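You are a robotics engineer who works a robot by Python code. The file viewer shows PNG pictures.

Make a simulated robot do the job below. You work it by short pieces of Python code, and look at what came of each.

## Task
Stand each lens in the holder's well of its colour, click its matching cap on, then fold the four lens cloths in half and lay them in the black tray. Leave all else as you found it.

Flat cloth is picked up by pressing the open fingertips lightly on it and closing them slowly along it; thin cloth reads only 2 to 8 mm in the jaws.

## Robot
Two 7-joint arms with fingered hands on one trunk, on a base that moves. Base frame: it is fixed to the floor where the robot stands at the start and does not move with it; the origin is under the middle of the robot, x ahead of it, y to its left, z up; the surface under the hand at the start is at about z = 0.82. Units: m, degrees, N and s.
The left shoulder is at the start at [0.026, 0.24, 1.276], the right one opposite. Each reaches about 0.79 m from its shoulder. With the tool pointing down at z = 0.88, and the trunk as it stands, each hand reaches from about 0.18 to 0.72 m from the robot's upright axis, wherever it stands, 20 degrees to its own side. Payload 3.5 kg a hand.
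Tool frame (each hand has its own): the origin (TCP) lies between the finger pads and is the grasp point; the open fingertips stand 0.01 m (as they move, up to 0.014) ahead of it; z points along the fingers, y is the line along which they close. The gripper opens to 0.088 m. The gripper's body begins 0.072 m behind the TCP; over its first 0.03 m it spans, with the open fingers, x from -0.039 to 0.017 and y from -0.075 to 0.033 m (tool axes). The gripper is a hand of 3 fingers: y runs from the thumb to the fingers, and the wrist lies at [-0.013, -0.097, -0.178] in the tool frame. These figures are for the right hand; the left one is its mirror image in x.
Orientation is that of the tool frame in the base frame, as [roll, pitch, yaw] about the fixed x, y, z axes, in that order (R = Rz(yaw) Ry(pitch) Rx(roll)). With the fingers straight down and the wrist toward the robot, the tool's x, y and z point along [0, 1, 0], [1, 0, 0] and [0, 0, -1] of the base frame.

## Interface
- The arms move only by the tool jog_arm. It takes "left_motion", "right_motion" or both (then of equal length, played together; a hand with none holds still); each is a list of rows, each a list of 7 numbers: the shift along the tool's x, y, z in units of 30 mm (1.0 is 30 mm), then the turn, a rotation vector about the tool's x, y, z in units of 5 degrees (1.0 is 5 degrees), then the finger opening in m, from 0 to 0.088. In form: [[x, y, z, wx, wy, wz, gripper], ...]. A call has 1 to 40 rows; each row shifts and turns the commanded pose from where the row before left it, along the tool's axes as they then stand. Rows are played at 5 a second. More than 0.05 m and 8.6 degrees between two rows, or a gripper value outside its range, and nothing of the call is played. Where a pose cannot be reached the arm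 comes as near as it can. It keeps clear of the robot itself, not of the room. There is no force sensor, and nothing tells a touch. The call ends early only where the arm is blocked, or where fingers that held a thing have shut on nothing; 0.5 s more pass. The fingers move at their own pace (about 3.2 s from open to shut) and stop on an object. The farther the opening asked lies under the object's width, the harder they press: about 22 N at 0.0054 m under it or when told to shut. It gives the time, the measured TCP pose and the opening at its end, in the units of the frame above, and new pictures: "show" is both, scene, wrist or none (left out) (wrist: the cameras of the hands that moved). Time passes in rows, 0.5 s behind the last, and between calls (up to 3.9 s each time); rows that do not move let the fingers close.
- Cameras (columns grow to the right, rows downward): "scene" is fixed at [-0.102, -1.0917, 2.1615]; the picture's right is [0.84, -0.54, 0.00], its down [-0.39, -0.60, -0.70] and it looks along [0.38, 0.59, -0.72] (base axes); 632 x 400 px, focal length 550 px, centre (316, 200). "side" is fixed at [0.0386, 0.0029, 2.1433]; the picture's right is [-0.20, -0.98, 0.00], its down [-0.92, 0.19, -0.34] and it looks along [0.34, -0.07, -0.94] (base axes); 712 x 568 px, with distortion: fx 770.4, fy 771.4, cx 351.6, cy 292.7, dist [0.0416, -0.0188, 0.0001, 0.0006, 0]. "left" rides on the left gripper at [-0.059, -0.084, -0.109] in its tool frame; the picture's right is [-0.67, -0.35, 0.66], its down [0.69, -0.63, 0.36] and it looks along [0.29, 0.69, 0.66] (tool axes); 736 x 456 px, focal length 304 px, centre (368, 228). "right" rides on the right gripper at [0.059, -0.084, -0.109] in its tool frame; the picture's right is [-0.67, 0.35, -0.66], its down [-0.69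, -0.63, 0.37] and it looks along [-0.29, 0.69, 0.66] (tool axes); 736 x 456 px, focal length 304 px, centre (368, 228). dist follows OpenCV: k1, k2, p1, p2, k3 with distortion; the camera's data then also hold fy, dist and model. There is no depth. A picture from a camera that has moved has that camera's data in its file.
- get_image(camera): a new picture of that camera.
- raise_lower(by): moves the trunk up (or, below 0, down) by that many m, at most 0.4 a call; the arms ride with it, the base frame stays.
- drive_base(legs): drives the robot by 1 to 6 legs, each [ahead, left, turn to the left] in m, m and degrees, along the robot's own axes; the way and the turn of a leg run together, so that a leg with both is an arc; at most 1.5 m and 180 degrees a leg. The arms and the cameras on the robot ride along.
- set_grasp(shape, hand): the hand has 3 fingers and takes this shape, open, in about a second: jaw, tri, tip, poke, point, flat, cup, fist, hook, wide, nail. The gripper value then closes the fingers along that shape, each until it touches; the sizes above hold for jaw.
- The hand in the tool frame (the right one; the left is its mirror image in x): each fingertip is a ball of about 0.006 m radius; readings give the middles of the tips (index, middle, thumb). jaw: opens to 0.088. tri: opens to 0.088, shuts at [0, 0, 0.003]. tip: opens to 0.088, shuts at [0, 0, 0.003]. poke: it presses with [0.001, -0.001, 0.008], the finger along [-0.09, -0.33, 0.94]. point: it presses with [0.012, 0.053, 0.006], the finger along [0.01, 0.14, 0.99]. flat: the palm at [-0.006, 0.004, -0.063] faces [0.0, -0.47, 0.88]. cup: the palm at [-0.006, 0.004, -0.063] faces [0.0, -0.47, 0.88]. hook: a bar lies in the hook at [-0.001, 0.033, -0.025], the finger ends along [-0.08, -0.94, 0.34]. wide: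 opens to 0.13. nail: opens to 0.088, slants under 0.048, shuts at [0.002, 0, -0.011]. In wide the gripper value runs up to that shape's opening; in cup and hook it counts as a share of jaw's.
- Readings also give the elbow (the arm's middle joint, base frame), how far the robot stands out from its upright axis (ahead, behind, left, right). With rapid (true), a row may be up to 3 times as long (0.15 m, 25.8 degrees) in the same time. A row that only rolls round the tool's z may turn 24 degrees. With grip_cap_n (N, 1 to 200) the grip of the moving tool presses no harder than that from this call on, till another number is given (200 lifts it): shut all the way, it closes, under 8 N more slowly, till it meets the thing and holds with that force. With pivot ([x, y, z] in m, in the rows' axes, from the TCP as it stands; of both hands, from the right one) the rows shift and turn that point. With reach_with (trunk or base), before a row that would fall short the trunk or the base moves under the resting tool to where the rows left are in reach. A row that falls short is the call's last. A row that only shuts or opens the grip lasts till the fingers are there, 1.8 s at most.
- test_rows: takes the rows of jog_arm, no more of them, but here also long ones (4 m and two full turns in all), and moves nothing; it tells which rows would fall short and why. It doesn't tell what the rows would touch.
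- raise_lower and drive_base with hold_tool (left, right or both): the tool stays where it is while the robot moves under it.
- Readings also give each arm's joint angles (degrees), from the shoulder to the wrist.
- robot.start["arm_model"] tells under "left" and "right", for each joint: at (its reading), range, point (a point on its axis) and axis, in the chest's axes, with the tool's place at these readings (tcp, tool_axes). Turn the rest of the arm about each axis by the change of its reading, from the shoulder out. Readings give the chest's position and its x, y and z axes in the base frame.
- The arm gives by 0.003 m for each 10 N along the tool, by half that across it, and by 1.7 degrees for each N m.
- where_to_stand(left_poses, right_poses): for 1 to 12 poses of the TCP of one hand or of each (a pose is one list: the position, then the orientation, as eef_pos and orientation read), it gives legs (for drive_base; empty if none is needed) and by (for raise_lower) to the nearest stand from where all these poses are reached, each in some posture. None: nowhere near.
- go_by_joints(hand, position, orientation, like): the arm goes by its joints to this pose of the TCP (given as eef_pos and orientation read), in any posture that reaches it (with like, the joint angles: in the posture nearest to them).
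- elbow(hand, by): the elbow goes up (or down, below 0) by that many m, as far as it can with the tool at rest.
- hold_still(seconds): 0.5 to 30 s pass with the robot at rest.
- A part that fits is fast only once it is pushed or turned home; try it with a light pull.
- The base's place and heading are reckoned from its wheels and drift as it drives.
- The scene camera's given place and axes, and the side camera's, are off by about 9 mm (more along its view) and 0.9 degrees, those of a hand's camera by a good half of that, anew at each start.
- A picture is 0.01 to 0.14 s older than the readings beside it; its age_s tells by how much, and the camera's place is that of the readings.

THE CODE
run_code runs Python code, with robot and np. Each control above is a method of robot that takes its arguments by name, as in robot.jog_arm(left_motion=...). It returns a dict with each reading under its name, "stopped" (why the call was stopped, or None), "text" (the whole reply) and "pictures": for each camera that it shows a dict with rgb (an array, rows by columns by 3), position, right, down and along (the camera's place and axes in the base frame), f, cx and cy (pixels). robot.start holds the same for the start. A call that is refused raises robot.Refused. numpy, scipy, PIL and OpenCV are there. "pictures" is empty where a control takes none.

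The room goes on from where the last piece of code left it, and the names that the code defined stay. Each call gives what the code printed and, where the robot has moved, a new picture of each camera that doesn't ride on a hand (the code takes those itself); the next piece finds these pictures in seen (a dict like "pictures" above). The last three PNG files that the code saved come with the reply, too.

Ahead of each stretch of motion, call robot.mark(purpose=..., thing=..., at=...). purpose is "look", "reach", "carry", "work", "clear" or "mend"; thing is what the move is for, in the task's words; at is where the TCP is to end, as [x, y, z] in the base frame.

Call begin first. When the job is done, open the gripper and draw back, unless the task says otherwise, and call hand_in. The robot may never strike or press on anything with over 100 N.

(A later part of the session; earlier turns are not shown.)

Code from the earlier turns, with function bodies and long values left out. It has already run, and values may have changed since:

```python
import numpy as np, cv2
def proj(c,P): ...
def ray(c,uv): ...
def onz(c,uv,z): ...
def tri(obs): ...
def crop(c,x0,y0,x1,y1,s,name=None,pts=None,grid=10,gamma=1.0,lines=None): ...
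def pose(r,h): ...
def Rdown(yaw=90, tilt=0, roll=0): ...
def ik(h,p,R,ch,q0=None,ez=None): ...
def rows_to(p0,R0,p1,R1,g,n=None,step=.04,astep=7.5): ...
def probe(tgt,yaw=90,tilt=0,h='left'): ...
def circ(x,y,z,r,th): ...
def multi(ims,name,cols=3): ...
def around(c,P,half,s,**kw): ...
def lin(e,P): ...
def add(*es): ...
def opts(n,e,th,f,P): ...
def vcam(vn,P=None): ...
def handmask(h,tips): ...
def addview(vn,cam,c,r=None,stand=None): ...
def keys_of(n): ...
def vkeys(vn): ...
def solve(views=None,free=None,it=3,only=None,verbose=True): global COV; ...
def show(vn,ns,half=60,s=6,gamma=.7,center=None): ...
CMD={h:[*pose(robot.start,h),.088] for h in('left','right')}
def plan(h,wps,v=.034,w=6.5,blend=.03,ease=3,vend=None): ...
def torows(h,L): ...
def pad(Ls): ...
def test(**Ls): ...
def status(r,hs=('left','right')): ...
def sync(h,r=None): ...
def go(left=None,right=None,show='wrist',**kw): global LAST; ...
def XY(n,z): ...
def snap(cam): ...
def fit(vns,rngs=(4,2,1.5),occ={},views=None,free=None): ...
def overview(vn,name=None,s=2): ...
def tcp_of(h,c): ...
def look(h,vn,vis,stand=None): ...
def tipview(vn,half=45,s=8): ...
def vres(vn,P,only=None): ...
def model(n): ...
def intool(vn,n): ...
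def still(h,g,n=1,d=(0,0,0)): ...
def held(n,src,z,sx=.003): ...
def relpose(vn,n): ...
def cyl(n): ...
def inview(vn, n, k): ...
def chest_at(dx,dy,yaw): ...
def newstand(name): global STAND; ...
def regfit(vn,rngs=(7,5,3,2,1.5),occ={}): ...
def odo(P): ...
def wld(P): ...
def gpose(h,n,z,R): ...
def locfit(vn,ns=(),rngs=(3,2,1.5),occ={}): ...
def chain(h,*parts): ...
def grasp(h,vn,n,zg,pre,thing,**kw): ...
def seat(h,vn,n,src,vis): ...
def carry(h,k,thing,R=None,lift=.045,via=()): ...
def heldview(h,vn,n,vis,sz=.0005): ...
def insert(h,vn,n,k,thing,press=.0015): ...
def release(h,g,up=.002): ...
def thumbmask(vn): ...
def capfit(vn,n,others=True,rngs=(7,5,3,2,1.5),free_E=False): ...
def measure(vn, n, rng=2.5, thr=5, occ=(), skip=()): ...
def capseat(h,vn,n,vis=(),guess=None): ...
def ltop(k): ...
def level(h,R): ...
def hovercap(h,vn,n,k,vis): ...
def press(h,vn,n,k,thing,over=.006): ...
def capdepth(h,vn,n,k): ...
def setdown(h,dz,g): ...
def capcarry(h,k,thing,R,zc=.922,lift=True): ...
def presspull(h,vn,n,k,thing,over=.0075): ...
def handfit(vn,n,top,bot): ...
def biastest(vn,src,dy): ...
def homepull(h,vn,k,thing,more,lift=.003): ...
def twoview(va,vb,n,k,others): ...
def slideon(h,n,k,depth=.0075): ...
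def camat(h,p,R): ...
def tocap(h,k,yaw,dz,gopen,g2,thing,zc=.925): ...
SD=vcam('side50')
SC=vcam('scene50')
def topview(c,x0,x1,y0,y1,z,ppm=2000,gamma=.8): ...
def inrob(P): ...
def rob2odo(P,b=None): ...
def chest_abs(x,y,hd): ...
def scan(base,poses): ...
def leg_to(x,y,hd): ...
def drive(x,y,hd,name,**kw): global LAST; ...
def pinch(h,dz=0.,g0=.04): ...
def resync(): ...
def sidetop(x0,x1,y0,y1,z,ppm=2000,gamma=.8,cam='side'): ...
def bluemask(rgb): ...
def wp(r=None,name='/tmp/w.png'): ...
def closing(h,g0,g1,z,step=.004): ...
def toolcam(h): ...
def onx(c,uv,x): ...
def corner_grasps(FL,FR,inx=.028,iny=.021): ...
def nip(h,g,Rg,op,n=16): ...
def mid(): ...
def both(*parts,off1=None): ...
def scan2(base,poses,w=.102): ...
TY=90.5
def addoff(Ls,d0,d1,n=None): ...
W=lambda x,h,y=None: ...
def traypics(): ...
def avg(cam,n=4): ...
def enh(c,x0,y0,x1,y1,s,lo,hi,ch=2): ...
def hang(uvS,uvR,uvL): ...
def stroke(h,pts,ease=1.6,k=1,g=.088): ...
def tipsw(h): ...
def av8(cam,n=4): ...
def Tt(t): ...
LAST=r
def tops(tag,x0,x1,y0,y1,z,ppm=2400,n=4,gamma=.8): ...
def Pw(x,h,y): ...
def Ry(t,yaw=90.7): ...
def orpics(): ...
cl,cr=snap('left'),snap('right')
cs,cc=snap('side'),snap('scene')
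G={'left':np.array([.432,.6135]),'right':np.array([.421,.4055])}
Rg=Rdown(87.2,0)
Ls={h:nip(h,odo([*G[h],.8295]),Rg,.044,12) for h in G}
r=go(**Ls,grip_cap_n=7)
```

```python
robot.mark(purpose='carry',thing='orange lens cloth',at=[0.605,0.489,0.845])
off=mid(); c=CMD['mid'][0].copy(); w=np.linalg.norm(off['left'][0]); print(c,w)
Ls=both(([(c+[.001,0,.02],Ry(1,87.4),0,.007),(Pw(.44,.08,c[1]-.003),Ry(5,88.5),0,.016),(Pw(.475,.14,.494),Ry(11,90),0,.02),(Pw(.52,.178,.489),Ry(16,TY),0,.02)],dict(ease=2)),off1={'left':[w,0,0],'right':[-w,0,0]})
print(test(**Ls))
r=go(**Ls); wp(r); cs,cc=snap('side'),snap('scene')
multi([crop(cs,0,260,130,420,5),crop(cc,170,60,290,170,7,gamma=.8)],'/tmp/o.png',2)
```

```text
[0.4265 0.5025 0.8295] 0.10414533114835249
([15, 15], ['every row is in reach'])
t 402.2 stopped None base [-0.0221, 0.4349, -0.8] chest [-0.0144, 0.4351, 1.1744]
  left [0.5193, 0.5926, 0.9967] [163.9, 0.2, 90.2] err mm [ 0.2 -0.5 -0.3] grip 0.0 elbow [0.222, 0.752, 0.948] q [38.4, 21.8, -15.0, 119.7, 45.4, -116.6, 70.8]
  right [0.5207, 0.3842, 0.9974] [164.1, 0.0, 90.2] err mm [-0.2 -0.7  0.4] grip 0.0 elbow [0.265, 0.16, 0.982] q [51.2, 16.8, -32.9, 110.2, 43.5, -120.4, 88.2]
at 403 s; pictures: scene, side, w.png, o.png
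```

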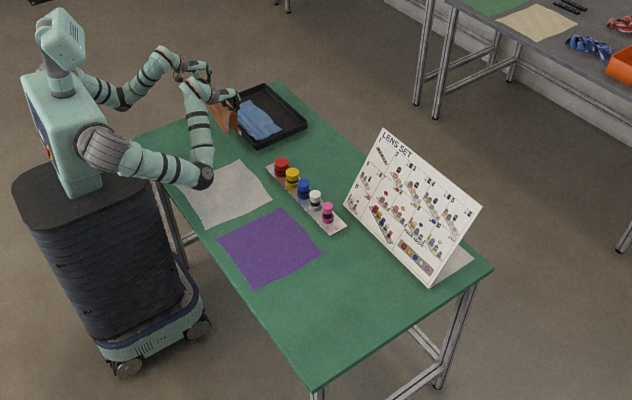

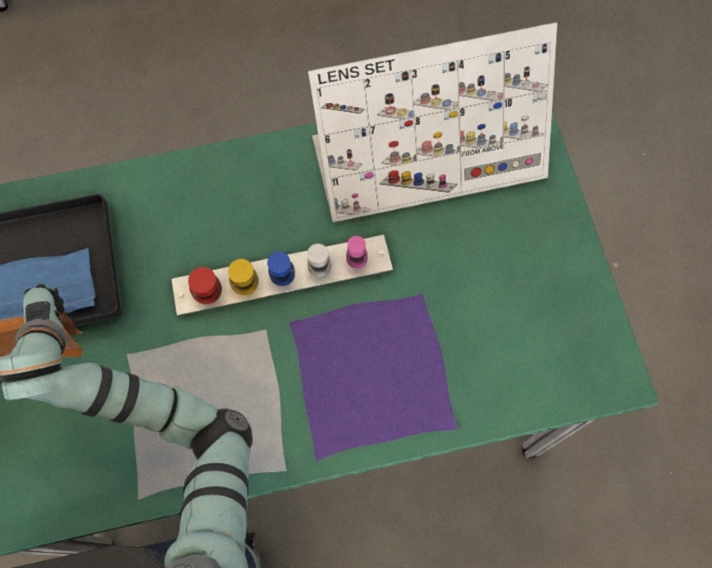

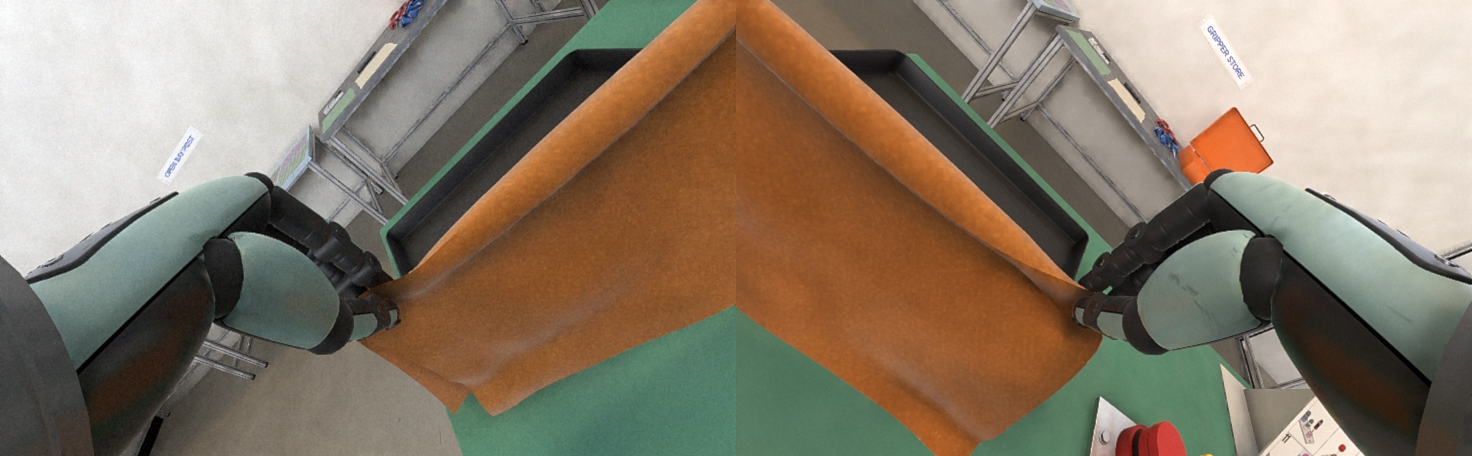

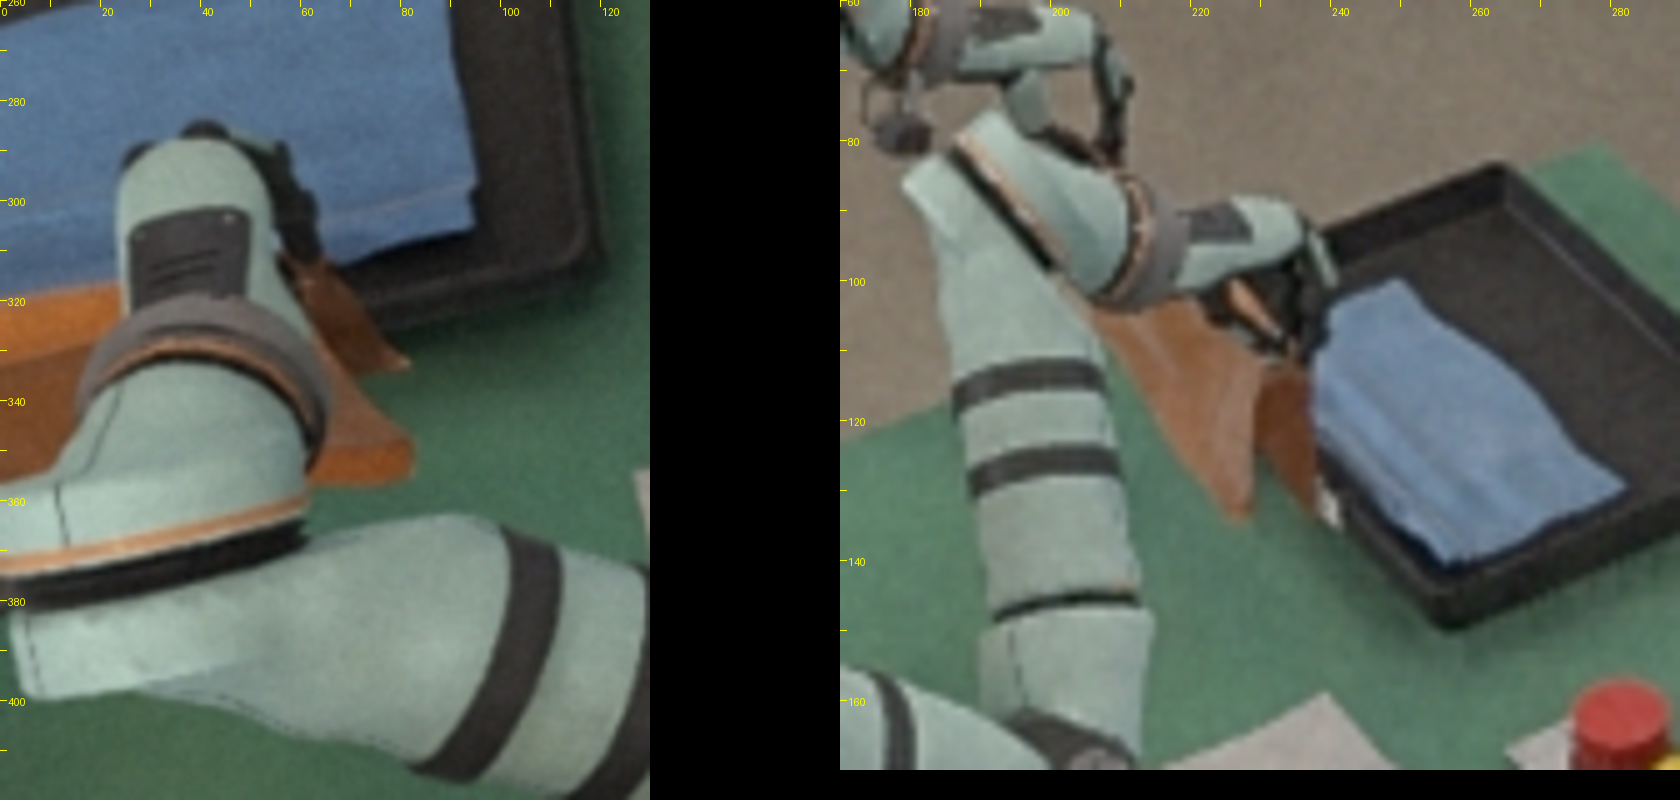

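```python
look('left','hL2',[]); look('right','hR2',[]); vl,vr=vcam('hL2'),vcam('hR2')
pr=wld(pose(LAST,'right')[0]); pl=wld(pose(LAST,'left')[0])
A=tri([(SC,(227,134.8)),(SD,(82.5,356))]); B=tri([(SC,(238.3,134)),(SD,(82.2,333.5))])
print('near R',A,A-pr,proj(vr,A),proj(SD,A),'\nfar R',B,B-pr,proj(vr,B),proj(SD,B))
# left corners: on the rays of the left camera, at the side edge's y
for uv in((493,416),(455,415)):
    for y in(.615,.62,.625):
        d=ray(vl,uv)[0]; p=vl['position']+d*(y-vl['position'][1])/d[1]; print(uv,p,p-pl)
```

```text
hL2 tcp [0.5191 0.5924 0.9968] minus cmd mm [ 0.  -0.7 -0.2] deg [-0.24 -0.09 -0.3 ]
hR2 tcp [0.5207 0.3838 0.9975] minus cmd mm [-0.2 -1.1  0.5] deg [ 0.07  0.16 -0.24]
near R [0.4675 0.3781 0.9077] [-0.0532 -0.0131 -0.0897] [[223.7997 474.4897]] [[ 82.434  354.6105]] 
far R [0.5135 0.3815 0.8876] [-0.0072 -0.0097 -0.1098] [[244.8667 387.9111]] [[ 82.1368 332.4474]]
(493, 416) [0.497  0.615  0.8898] [-0.0223  0.0154 -0.1069]
(493, 416) [0.5026 0.62   0.8772] [-0.0167  0.0204 -0.1195]
(493, 416) [0.5082 0.625  0.8646] [-0.0111  0.0254 -0.1321]
(455, 415) [0.4865 0.615  0.9342] [-0.0328  0.0154 -0.0625]
(455, 415) [0.4914 0.62   0.9245] [-0.0279  0.0204 -0.0722]
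(455, 415) [0.4963 0.625  0.9149] [-0.023   0.0254 -0.0818]
at 403 s; pictures: none, as the robot has not moved
```

```python
Ls=both(([(W(.62,.178),Tt(26),0,.022),(W(.725,.178),Tt(38),0,.022)],dict(ease=2.5)))
print(test(**Ls))
r=go(**Ls)
r=robot.raise_lower(by=-0.05); LAST=r; print(r['stopped']); resync(); status(r); wp(); cs,cc=traypics()
```

```text
([12, 12], ['every row is in reach'])
t 405.6 stopped None base [-0.0221, 0.4349, -0.8] chest [-0.0131, 0.4349, 1.1743]
  left [0.7235, 0.5922, 1.002] [142.1, 0.1, 90.6] err mm [-0.6 -0.9 -0.5] grip 0.0 elbow [0.29, 0.738, 1.018] q [56.1, 24.7, -25.4, 73.5, 10.1, -54.7, 60.9]
  right [0.7257, 0.3838, 1.0028] [141.9, 0.0, 90.3] err mm [-0.2 -1.1  0.3] grip 0.0 elbow [0.318, 0.183, 1.065] q [70.1, 18.6, -46.1, 61.7, 8.4, -58.5, 82.5]
None
t 407.7 stopped None base [-0.022, 0.4349, -0.8] chest [0.0044, 0.4347, 1.1216]
  left [0.7226, 0.5923, 0.9537] [142.2, 0.2, 90.5] err mm [-1.6  0.   1.6] grip 0.0 elbow [0.283, 0.678, 0.918] q [53.0, 9.9, -2.5, 80.2, 6.0, -57.1, 37.1]
  right [0.7245, 0.3836, 0.9542] [142.1, 0.2, 90.6] err mm [-0.6 -0.4  1. ] grip 0.0 elbow [0.294, 0.245, 0.942] q [60.7, 0.9, -10.3, 69.2, -7.2, -56.5, 49.7]
at 408 s; pictures: scene, side, w.png, tr.png
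```

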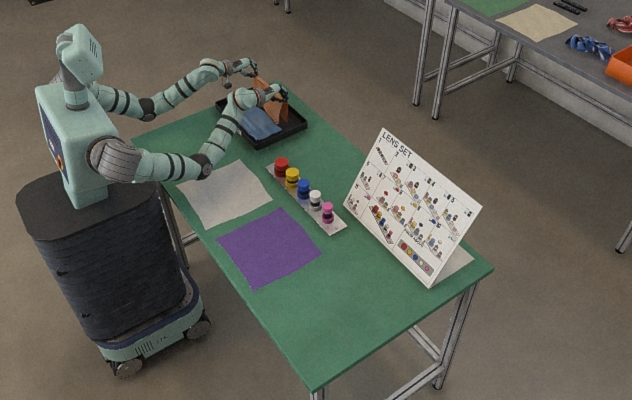

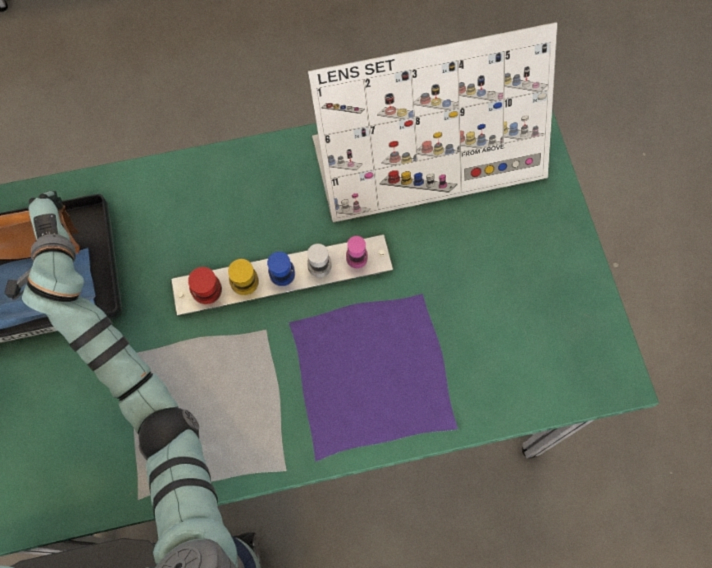

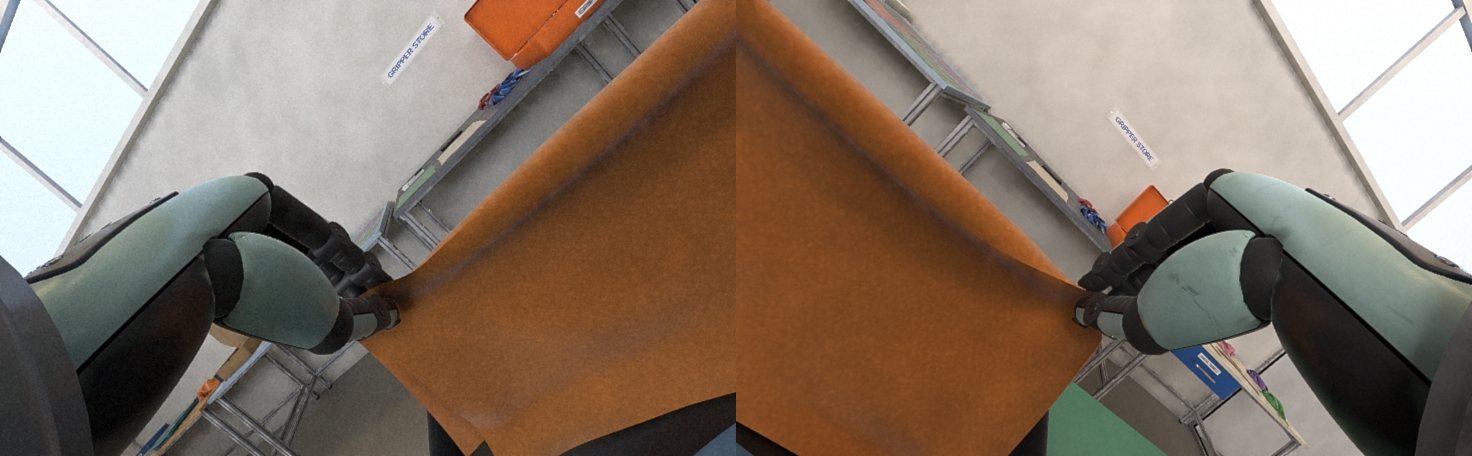

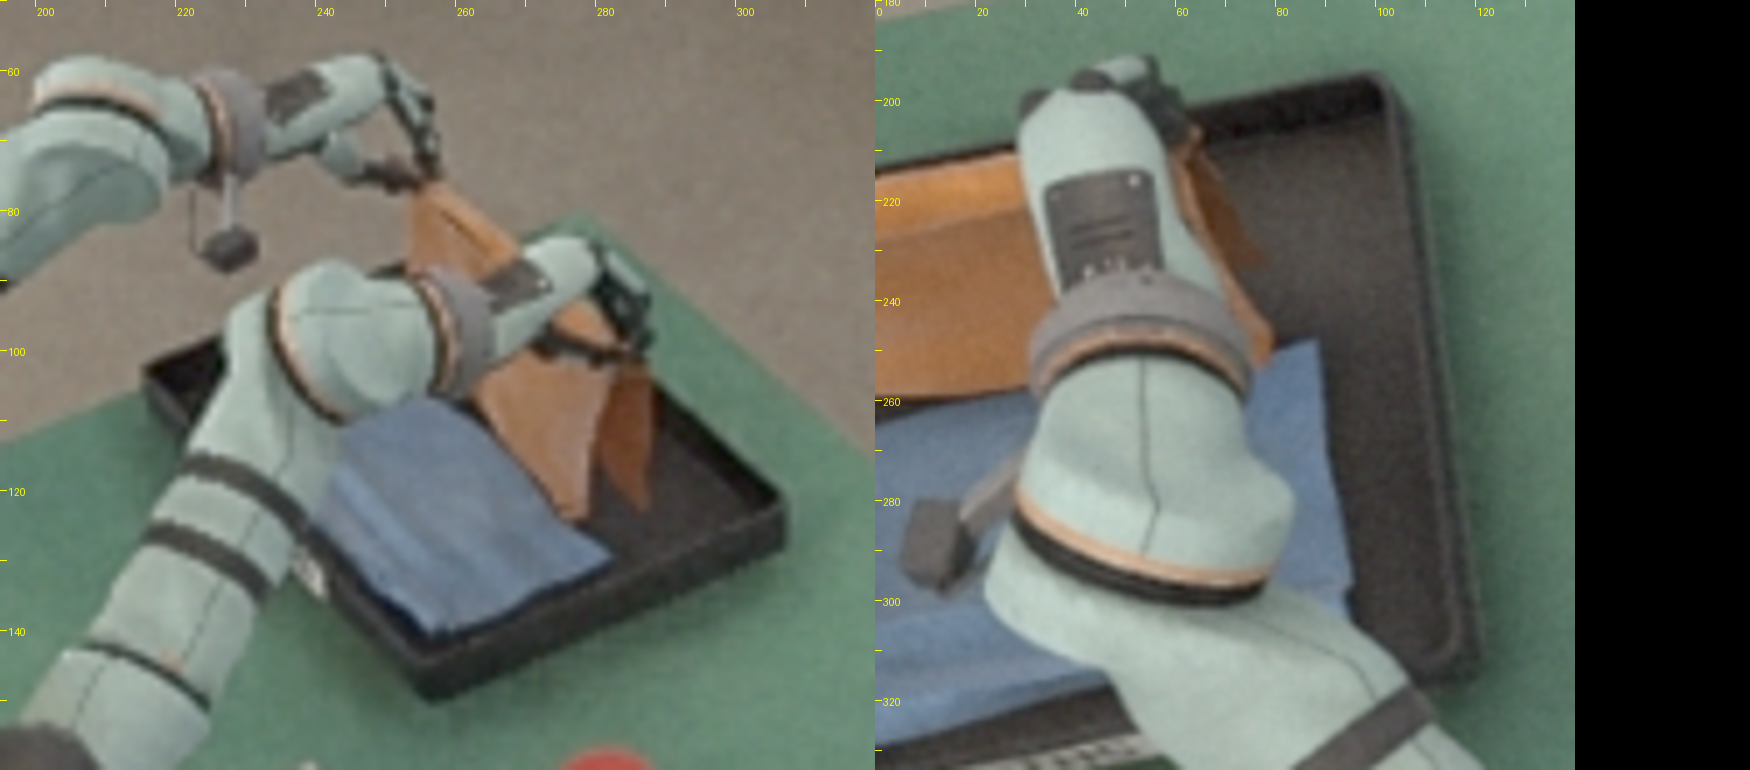

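```python
pr=wld(pose(LAST,'right')[0])
A=tri([(SC,(277.5,124.3)),(SD,(78.5,252.3))]); B=tri([(SC,(287.2,123.5)),(SD,(78.8,232.5))]); print(A,A-pr,B,B-pr)
def laypath(x0,xe,he,w,h0=.129,dh=0):
    return both(([(W(x0-.012,h0-.004),Tt(42),0,.012),(W(x0,.108),Tt(43),0,.009),(W(x0-.018,.093),Tt(40),0,.009),(W(x0-.06,.081+dh*.3),Tt(34),0,.011),(W(xe+.065,.063+dh*.6),Tt(27),0,.011),(W(xe+.027,.037+dh),Tt(20),0,.01),(W(xe,he),Tt(15),0,.008)],dict(ease=2)),off1={'left':[w,0,0],'right':[-w,0,0]})
for x0 in(.77,.78,.79,.80):
    print(x0,test(**laypath(x0,.61,.022,w,dh=.006)))
```

```text
[0.6821 0.3858 0.8529] [-0.0424 -0.0048 -0.1013] [0.7274 0.3866 0.8371] [ 0.0029 -0.004  -0.1171]
0.77 ([26, 26], ['every row is in reach'])
0.78 ([28, 28], ['every row is in reach'])
0.79 ([29, 29], ['every row is in reach'])
0.8 ([31, 31], ['every row is in reach'])
at 408 s; pictures: scene, side
```

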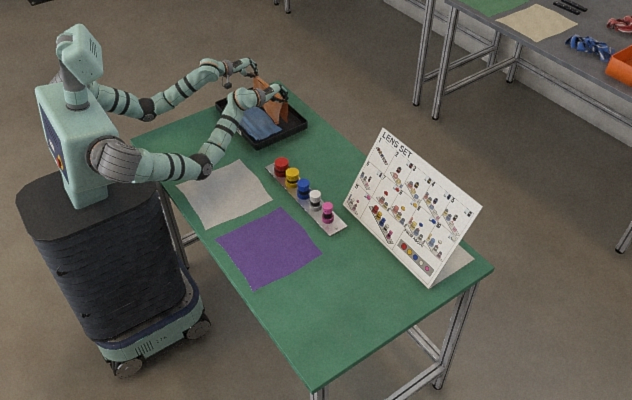

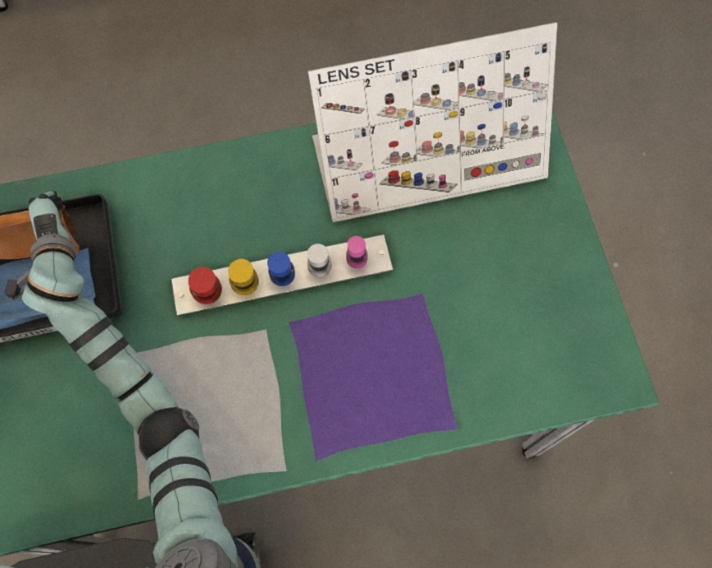

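```python
r=robot.elbow(hand='left',by=0.10); r=robot.elbow(hand='right',by=0.11); LAST=r; resync(); status(r)
full=both(([(W(.768,.128),Tt(41),0,.012),(W(.777,.114),Tt(42),0,.008),(W(.760,.097),Tt(39),0,.009),(W(.718,.085),Tt(33),0,.011),(W(.672,.067),Tt(27),0,.011),(W(.632,.043),Tt(20),0,.01),(W(.604,.023),Tt(15),0,.008)],dict(ease=2)),off1={'left':[w,0,0],'right':[-w,0,0]})
print(test(**full))
A_={h:full[h][:17] for h in full}; B_={h:full[h][17:] for h in full}
r=go(**A_); wp(r); traypics()
```

```text
t 411.8 stopped None base [-0.0221, 0.4349, -0.8] chest [0.0048, 0.4348, 1.1225]
  left [0.7238, 0.5925, 0.9519] [142.1, 0.0, 90.3] err mm [-0.4  0.2 -0.2] grip 0.0 elbow [0.317, 0.792, 1.019] q [66.7, 40.8, -49.1, 80.7, 17.4, -59.3, 85.4]
  right [0.7261, 0.3832, 0.9536] [141.9, 0.0, 90.3] err mm [ 0.5 -0.8  0.6] grip 0.0 elbow [0.349, 0.152, 1.055] q [80.9, 28.8, -65.7, 69.7, 19.3, -64.8, 99.9]
([28, 28], ['every row is in reach'])
t 421.0 stopped None base [-0.0221, 0.4349, -0.8] chest [0.0047, 0.4348, 1.1221]
  left [0.6802, 0.5928, 0.895] [151.5, -0.2, 90.7] err mm [-0.7 -0.3 -0.2] grip 0.0 elbow [0.303, 0.806, 1.002] q [62.1, 42.4, -50.4, 87.3, 25.9, -66.9, 86.0]
  right [0.6825, 0.3848, 0.8959] [151.6, 0.1, 90.4] err mm [-0.4 -0.1  0.4] grip 0.0 elbow [0.339, 0.139, 1.03] q [75.7, 29.5, -64.7, 76.7, 27.6, -71.5, 98.0]
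at 423 s; pictures: scene, side, w.png, tr.png
```

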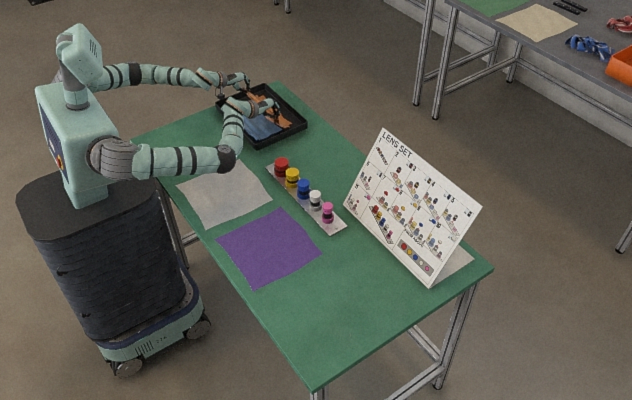

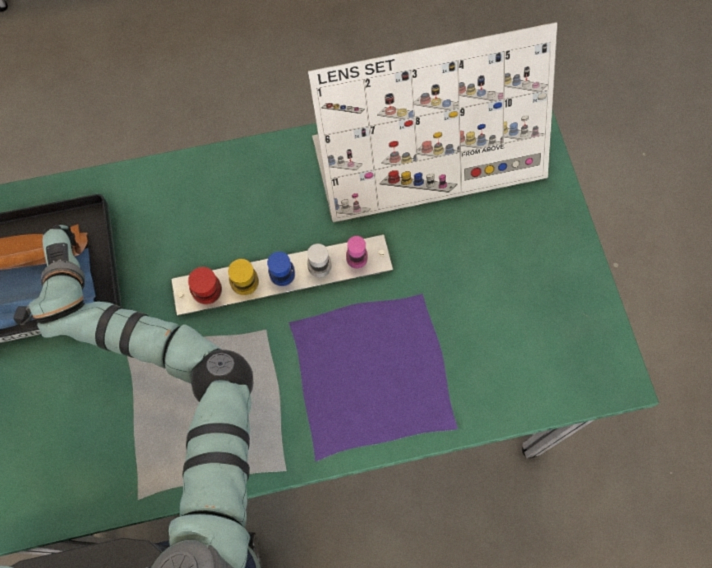

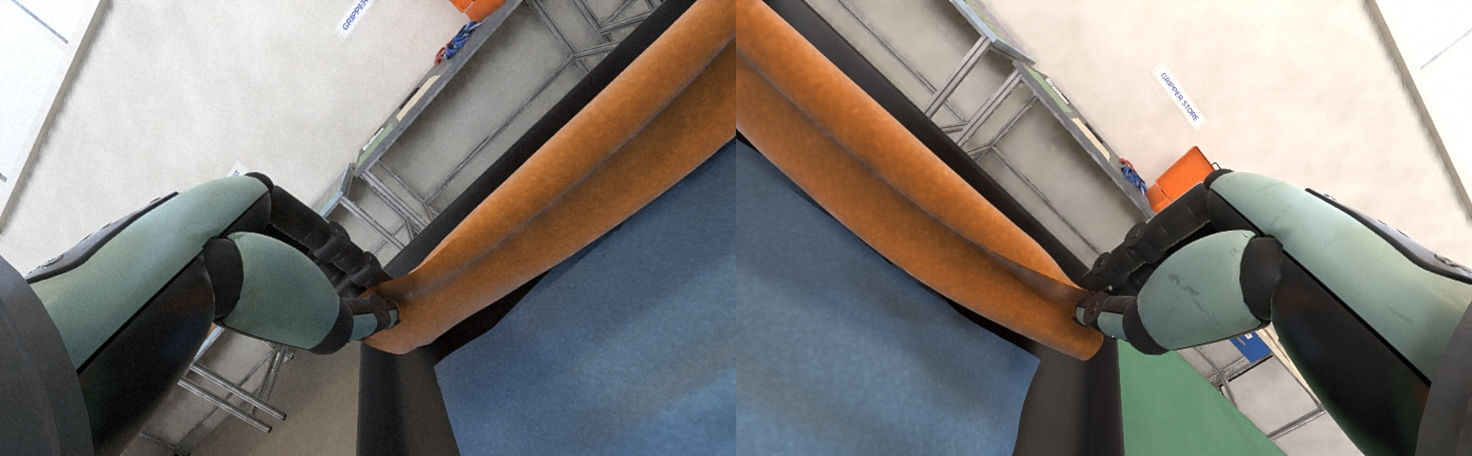

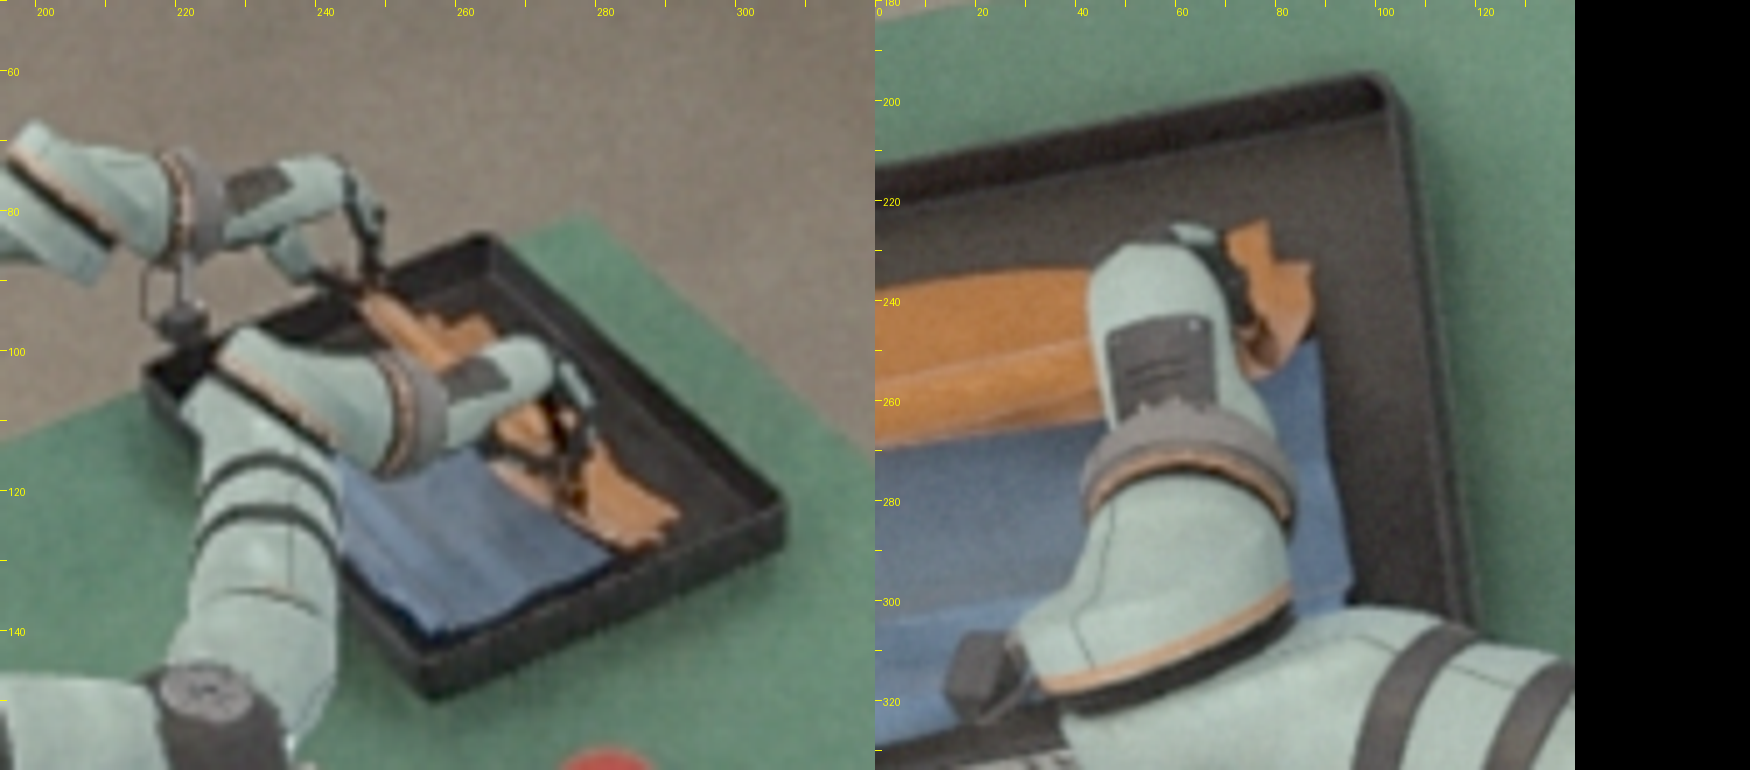

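```python
r=go(**B_); wp(r); traypics()
```

```text
t 430.8 stopped None base [-0.0221, 0.4349, -0.8] chest [0.0043, 0.4349, 1.1223]
  left [0.6028, 0.5938, 0.8475] [164.9, 0.0, 90.7] err mm [-0.3  0.7  0. ] grip 0.0 elbow [0.279, 0.828, 0.986] q [55.7, 45.4, -49.2, 99.4, 40.4, -80.4, 87.5]
  right [0.6046, 0.3852, 0.8478] [165.0, 0.0, 90.5] err mm [-0.3  0.3  0.3] grip 0.0 elbow [0.326, 0.118, 1.012] q [70.7, 32.4, -64.5, 89.5, 42.3, -84.8, 100.4]
at 431 s; pictures: scene, side, w.png, tr.png
```

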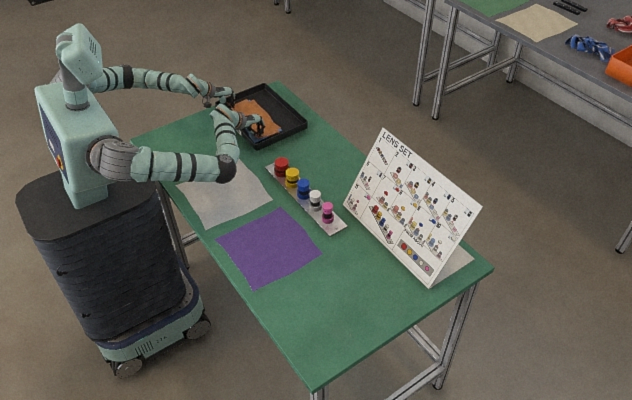

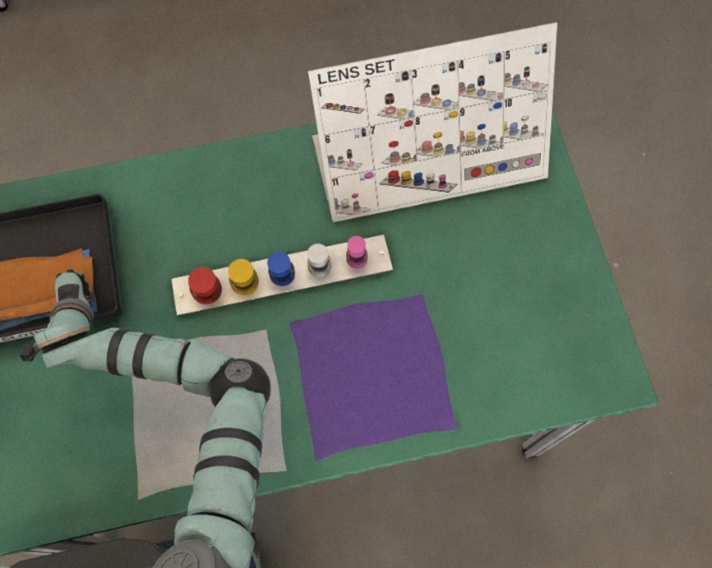

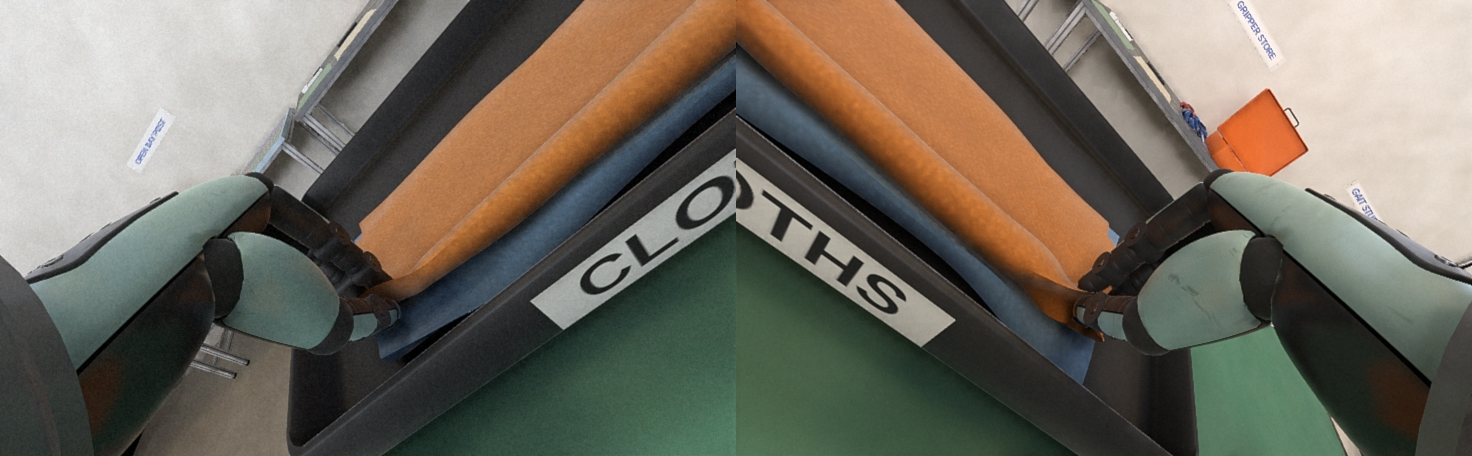

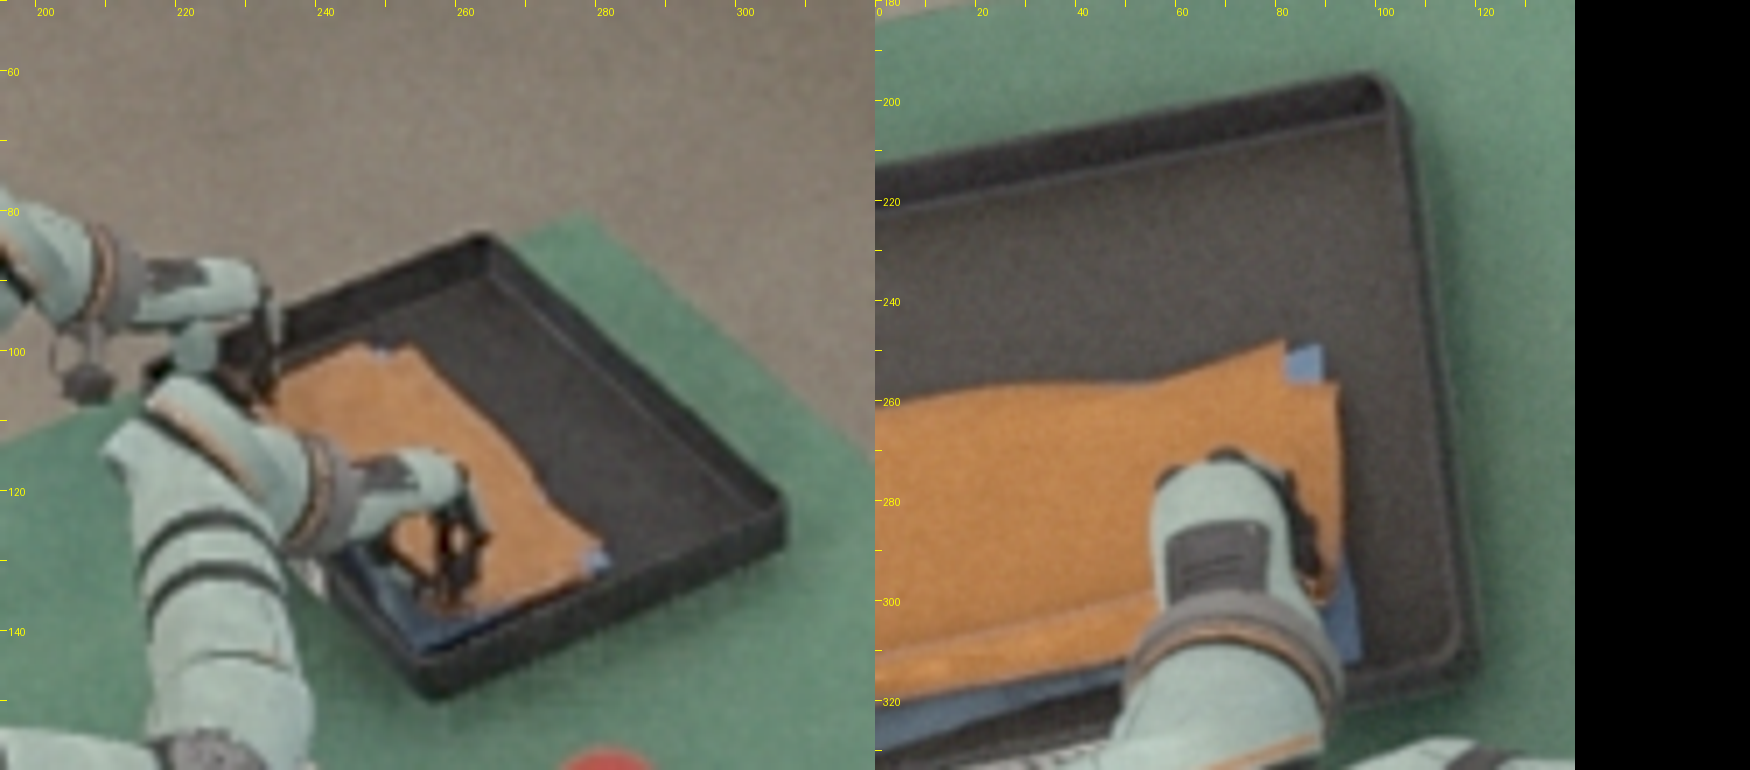

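```python
robot.mark(purpose='clear',thing='orange lens cloth',at=[0.59,0.489,0.95])
mid(); c=CMD['mid'][0].copy(); R=CMD['mid'][1]
Ls=both([(c+[0,0,0],R,.008),(c+[0,0,.0005],R,.016),(c+[0,0,.001],R,.022),(c+[0,0,.003],R,.026)],([(c+[-.004,0,.02],None,.030,.006),(c+[-.008,0,.05],Tt(8),.04,.012)],dict(ease=2)))
print(test(**Ls))
r=go(**Ls)
r=robot.raise_lower(by=0.05); LAST=r; resync(); status(r); wp(); traypics(); tops('o4',.54,.79,.33,.66,.833,n=1);
```

```text
([12, 12], ['every row is in reach'])
t 435.0 stopped None base [-0.0221, 0.4349, -0.8] chest [0.0046, 0.4349, 1.1222]
  left [0.5947, 0.593, 0.8966] [172.3, 0.0, 90.7] err mm [-0.4 -0.1 -0.9] grip 0.0392 elbow [0.297, 0.829, 1.019] q [62.5, 47.6, -46.5, 100.7, 59.3, -91.6, 86.7]
  right [0.5968, 0.3853, 0.8976] [172.1, -0.3, 90.4] err mm [-0.1  0.4  0.1] grip 0.0389 elbow [0.337, 0.118, 1.04] q [75.4, 33.7, -59.1, 91.0, 59.0, -93.8, 97.0]
t 436.2 stopped None base [-0.0221, 0.4349, -0.8] chest [-0.0132, 0.4351, 1.1745]
  left [0.5953, 0.593, 0.9458] [172.3, 0.0, 90.6] err mm [ 0.9 -0.3 -1.3] grip 0.0396 elbow [0.273, 0.793, 1.025] q [52.9, 35.7, -33.0, 94.7, 53.1, -95.6, 75.0]
  right [0.5976, 0.3848, 0.9461] [172.1, -0.1, 90.6] err mm [ 0.9 -0.7 -1.7] grip 0.0389 elbow [0.293, 0.165, 1.02] q [59.8, 18.4, -36.1, 84.6, 44.8, -99.4, 78.6]
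o4l tcp [0.5954 0.5931 0.9457] minus cmd mm [ 1.  -0.3 -1.4] deg [-0.02 -0.03 -0.  ]
o4r tcp [0.5976 0.3847 0.9463] minus cmd mm [ 0.9 -0.8 -1.6] deg [-0.01  0.01  0.02]
at 436 s; pictures: scene, side, w.png, tr.png, top.png
```

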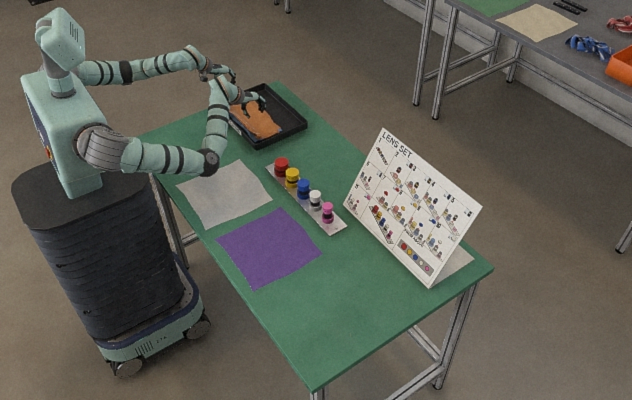

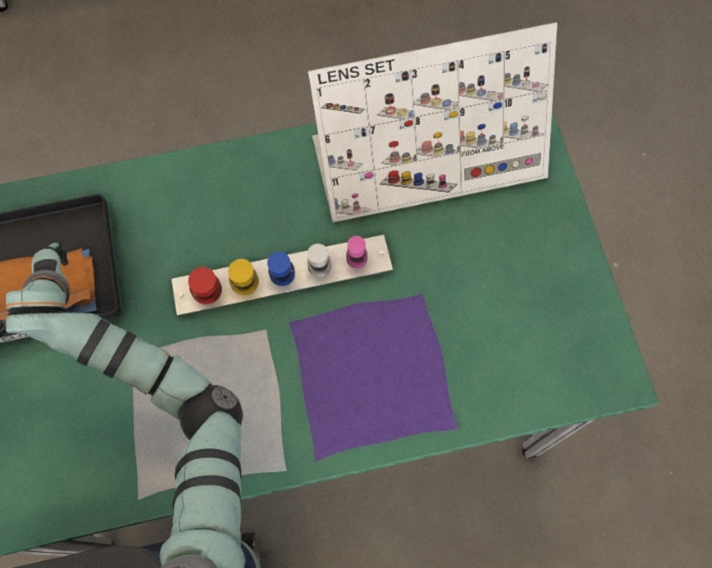

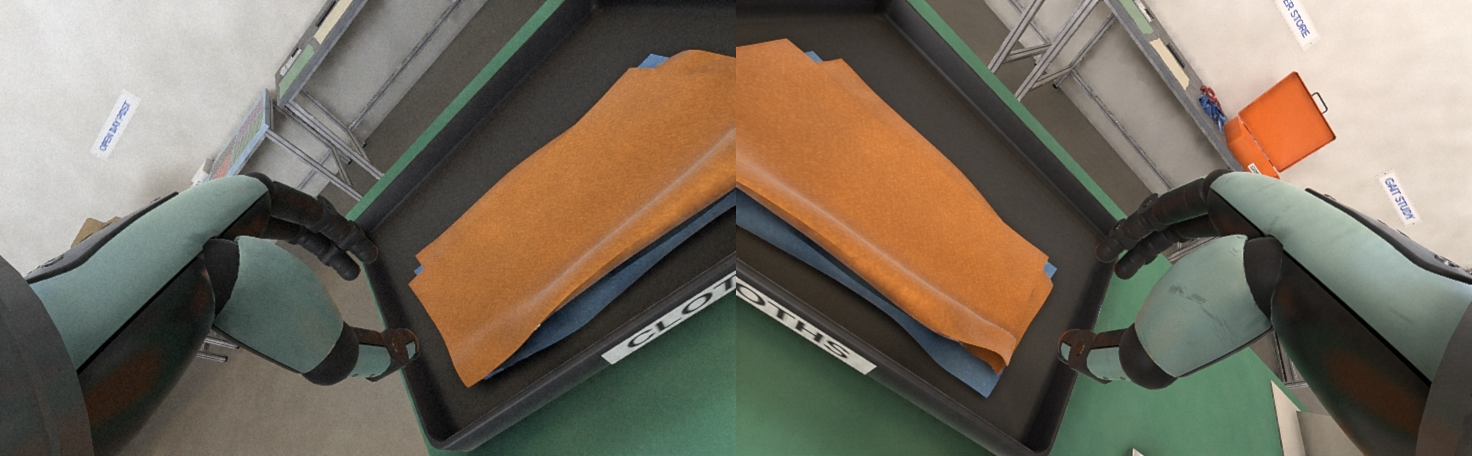

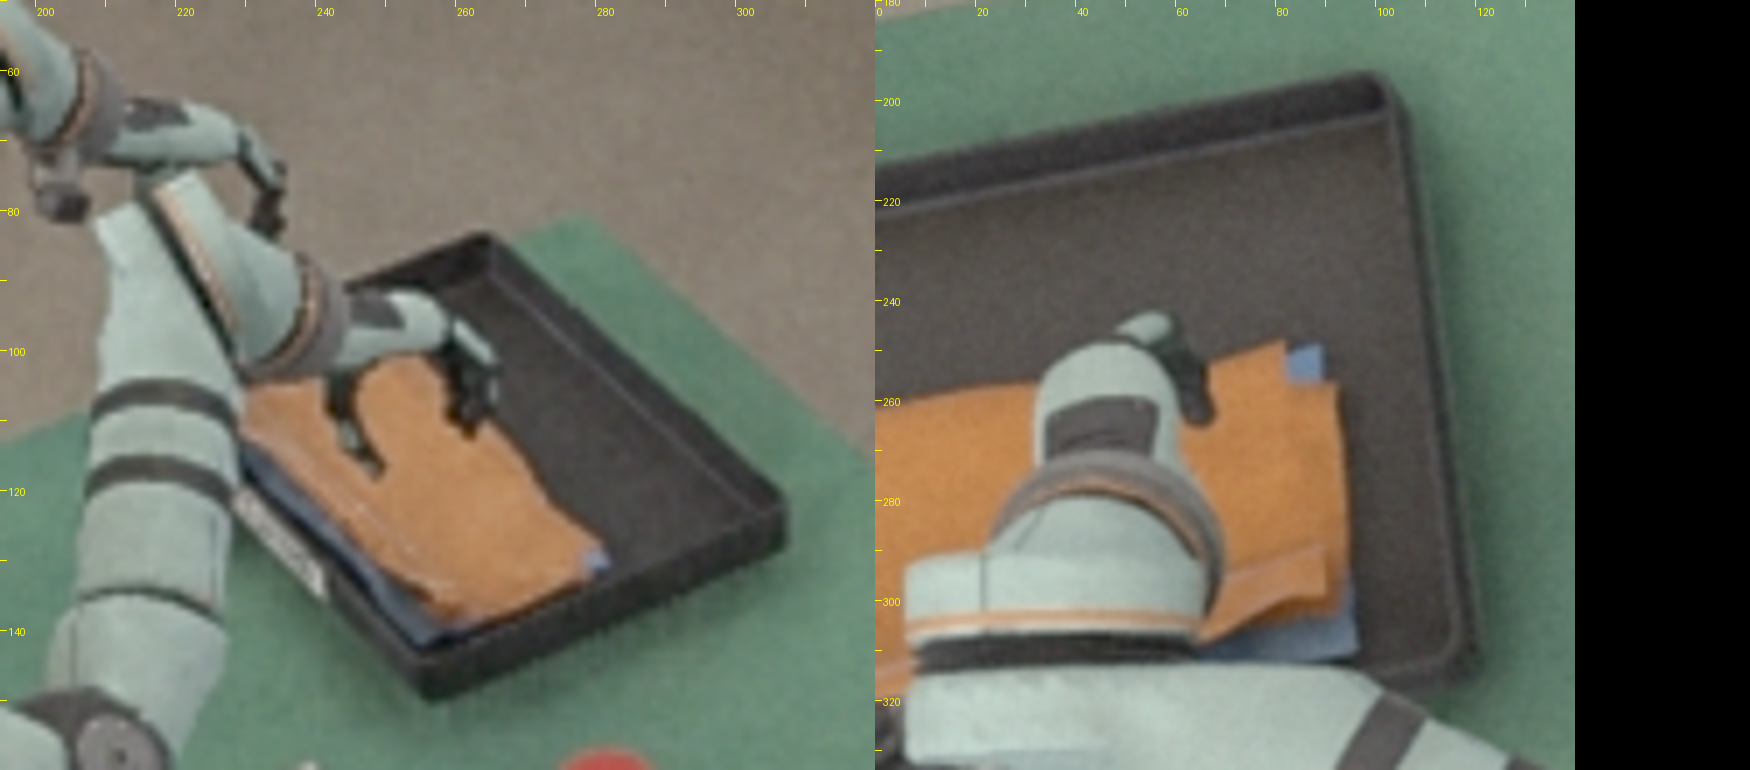

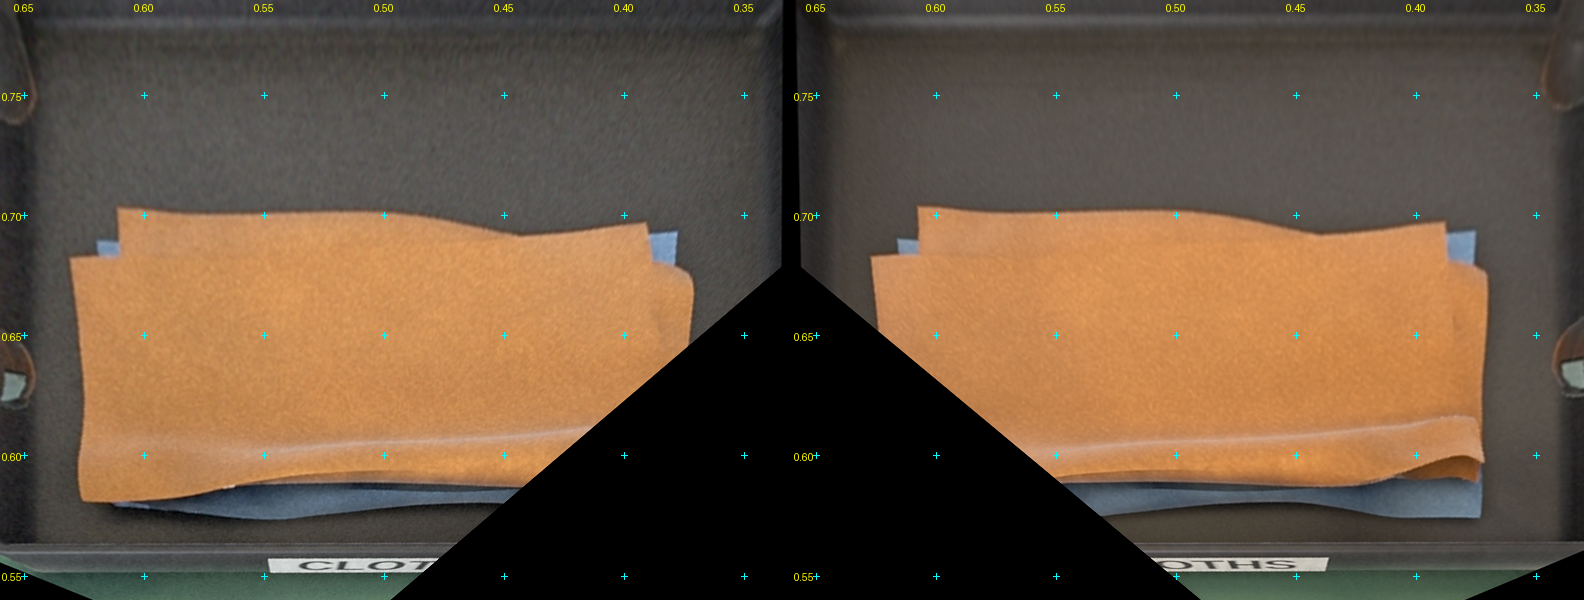

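```python
robot.mark(purpose='work',thing='orange lens cloth',at=[0.65,0.485,0.837])
off=mid(); ws=.097
Ls=both(([(W(.652,.036,.503),Rdown(93.5,0),.036,.02),(W(.652,.0125,.503),None,None,.005)],dict(ease=1.5)),off1={'left':[ws,0,0],'right':[-ws,0,0]})
print(test(**Ls)); print({h:Ls[h][-1][0] for h in Ls})
r=go(**Ls); wp(r)
```

```text
([12, 12], ['every row is in reach'])
{'left': array([0.6461, 0.5928, 0.837 ]), 'right': array([0.6579, 0.3992, 0.837 ])}
t 439.2 stopped None base [-0.0221, 0.4349, -0.8] chest [-0.0133, 0.4351, 1.1744]
  left [0.6465, 0.5927, 0.8374] [179.8, -0.2, 93.3] err mm [ 0.4 -0.1  0.4] grip 0.0363 elbow [0.293, 0.737, 1.022] q [57.6, 25.8, -38.1, 62.3, 46.4, -75.0, 62.5]
  right [0.6585, 0.3989, 0.8369] [179.7, -0.1, 93.3] err mm [ 0.6 -0.3 -0.1] grip 0.0366 elbow [0.311, 0.237, 1.054] q [70.0, 7.6, -41.2, 38.6, 42.1, -64.9, 56.3]
at 439 s; pictures: scene, side, w.png
```

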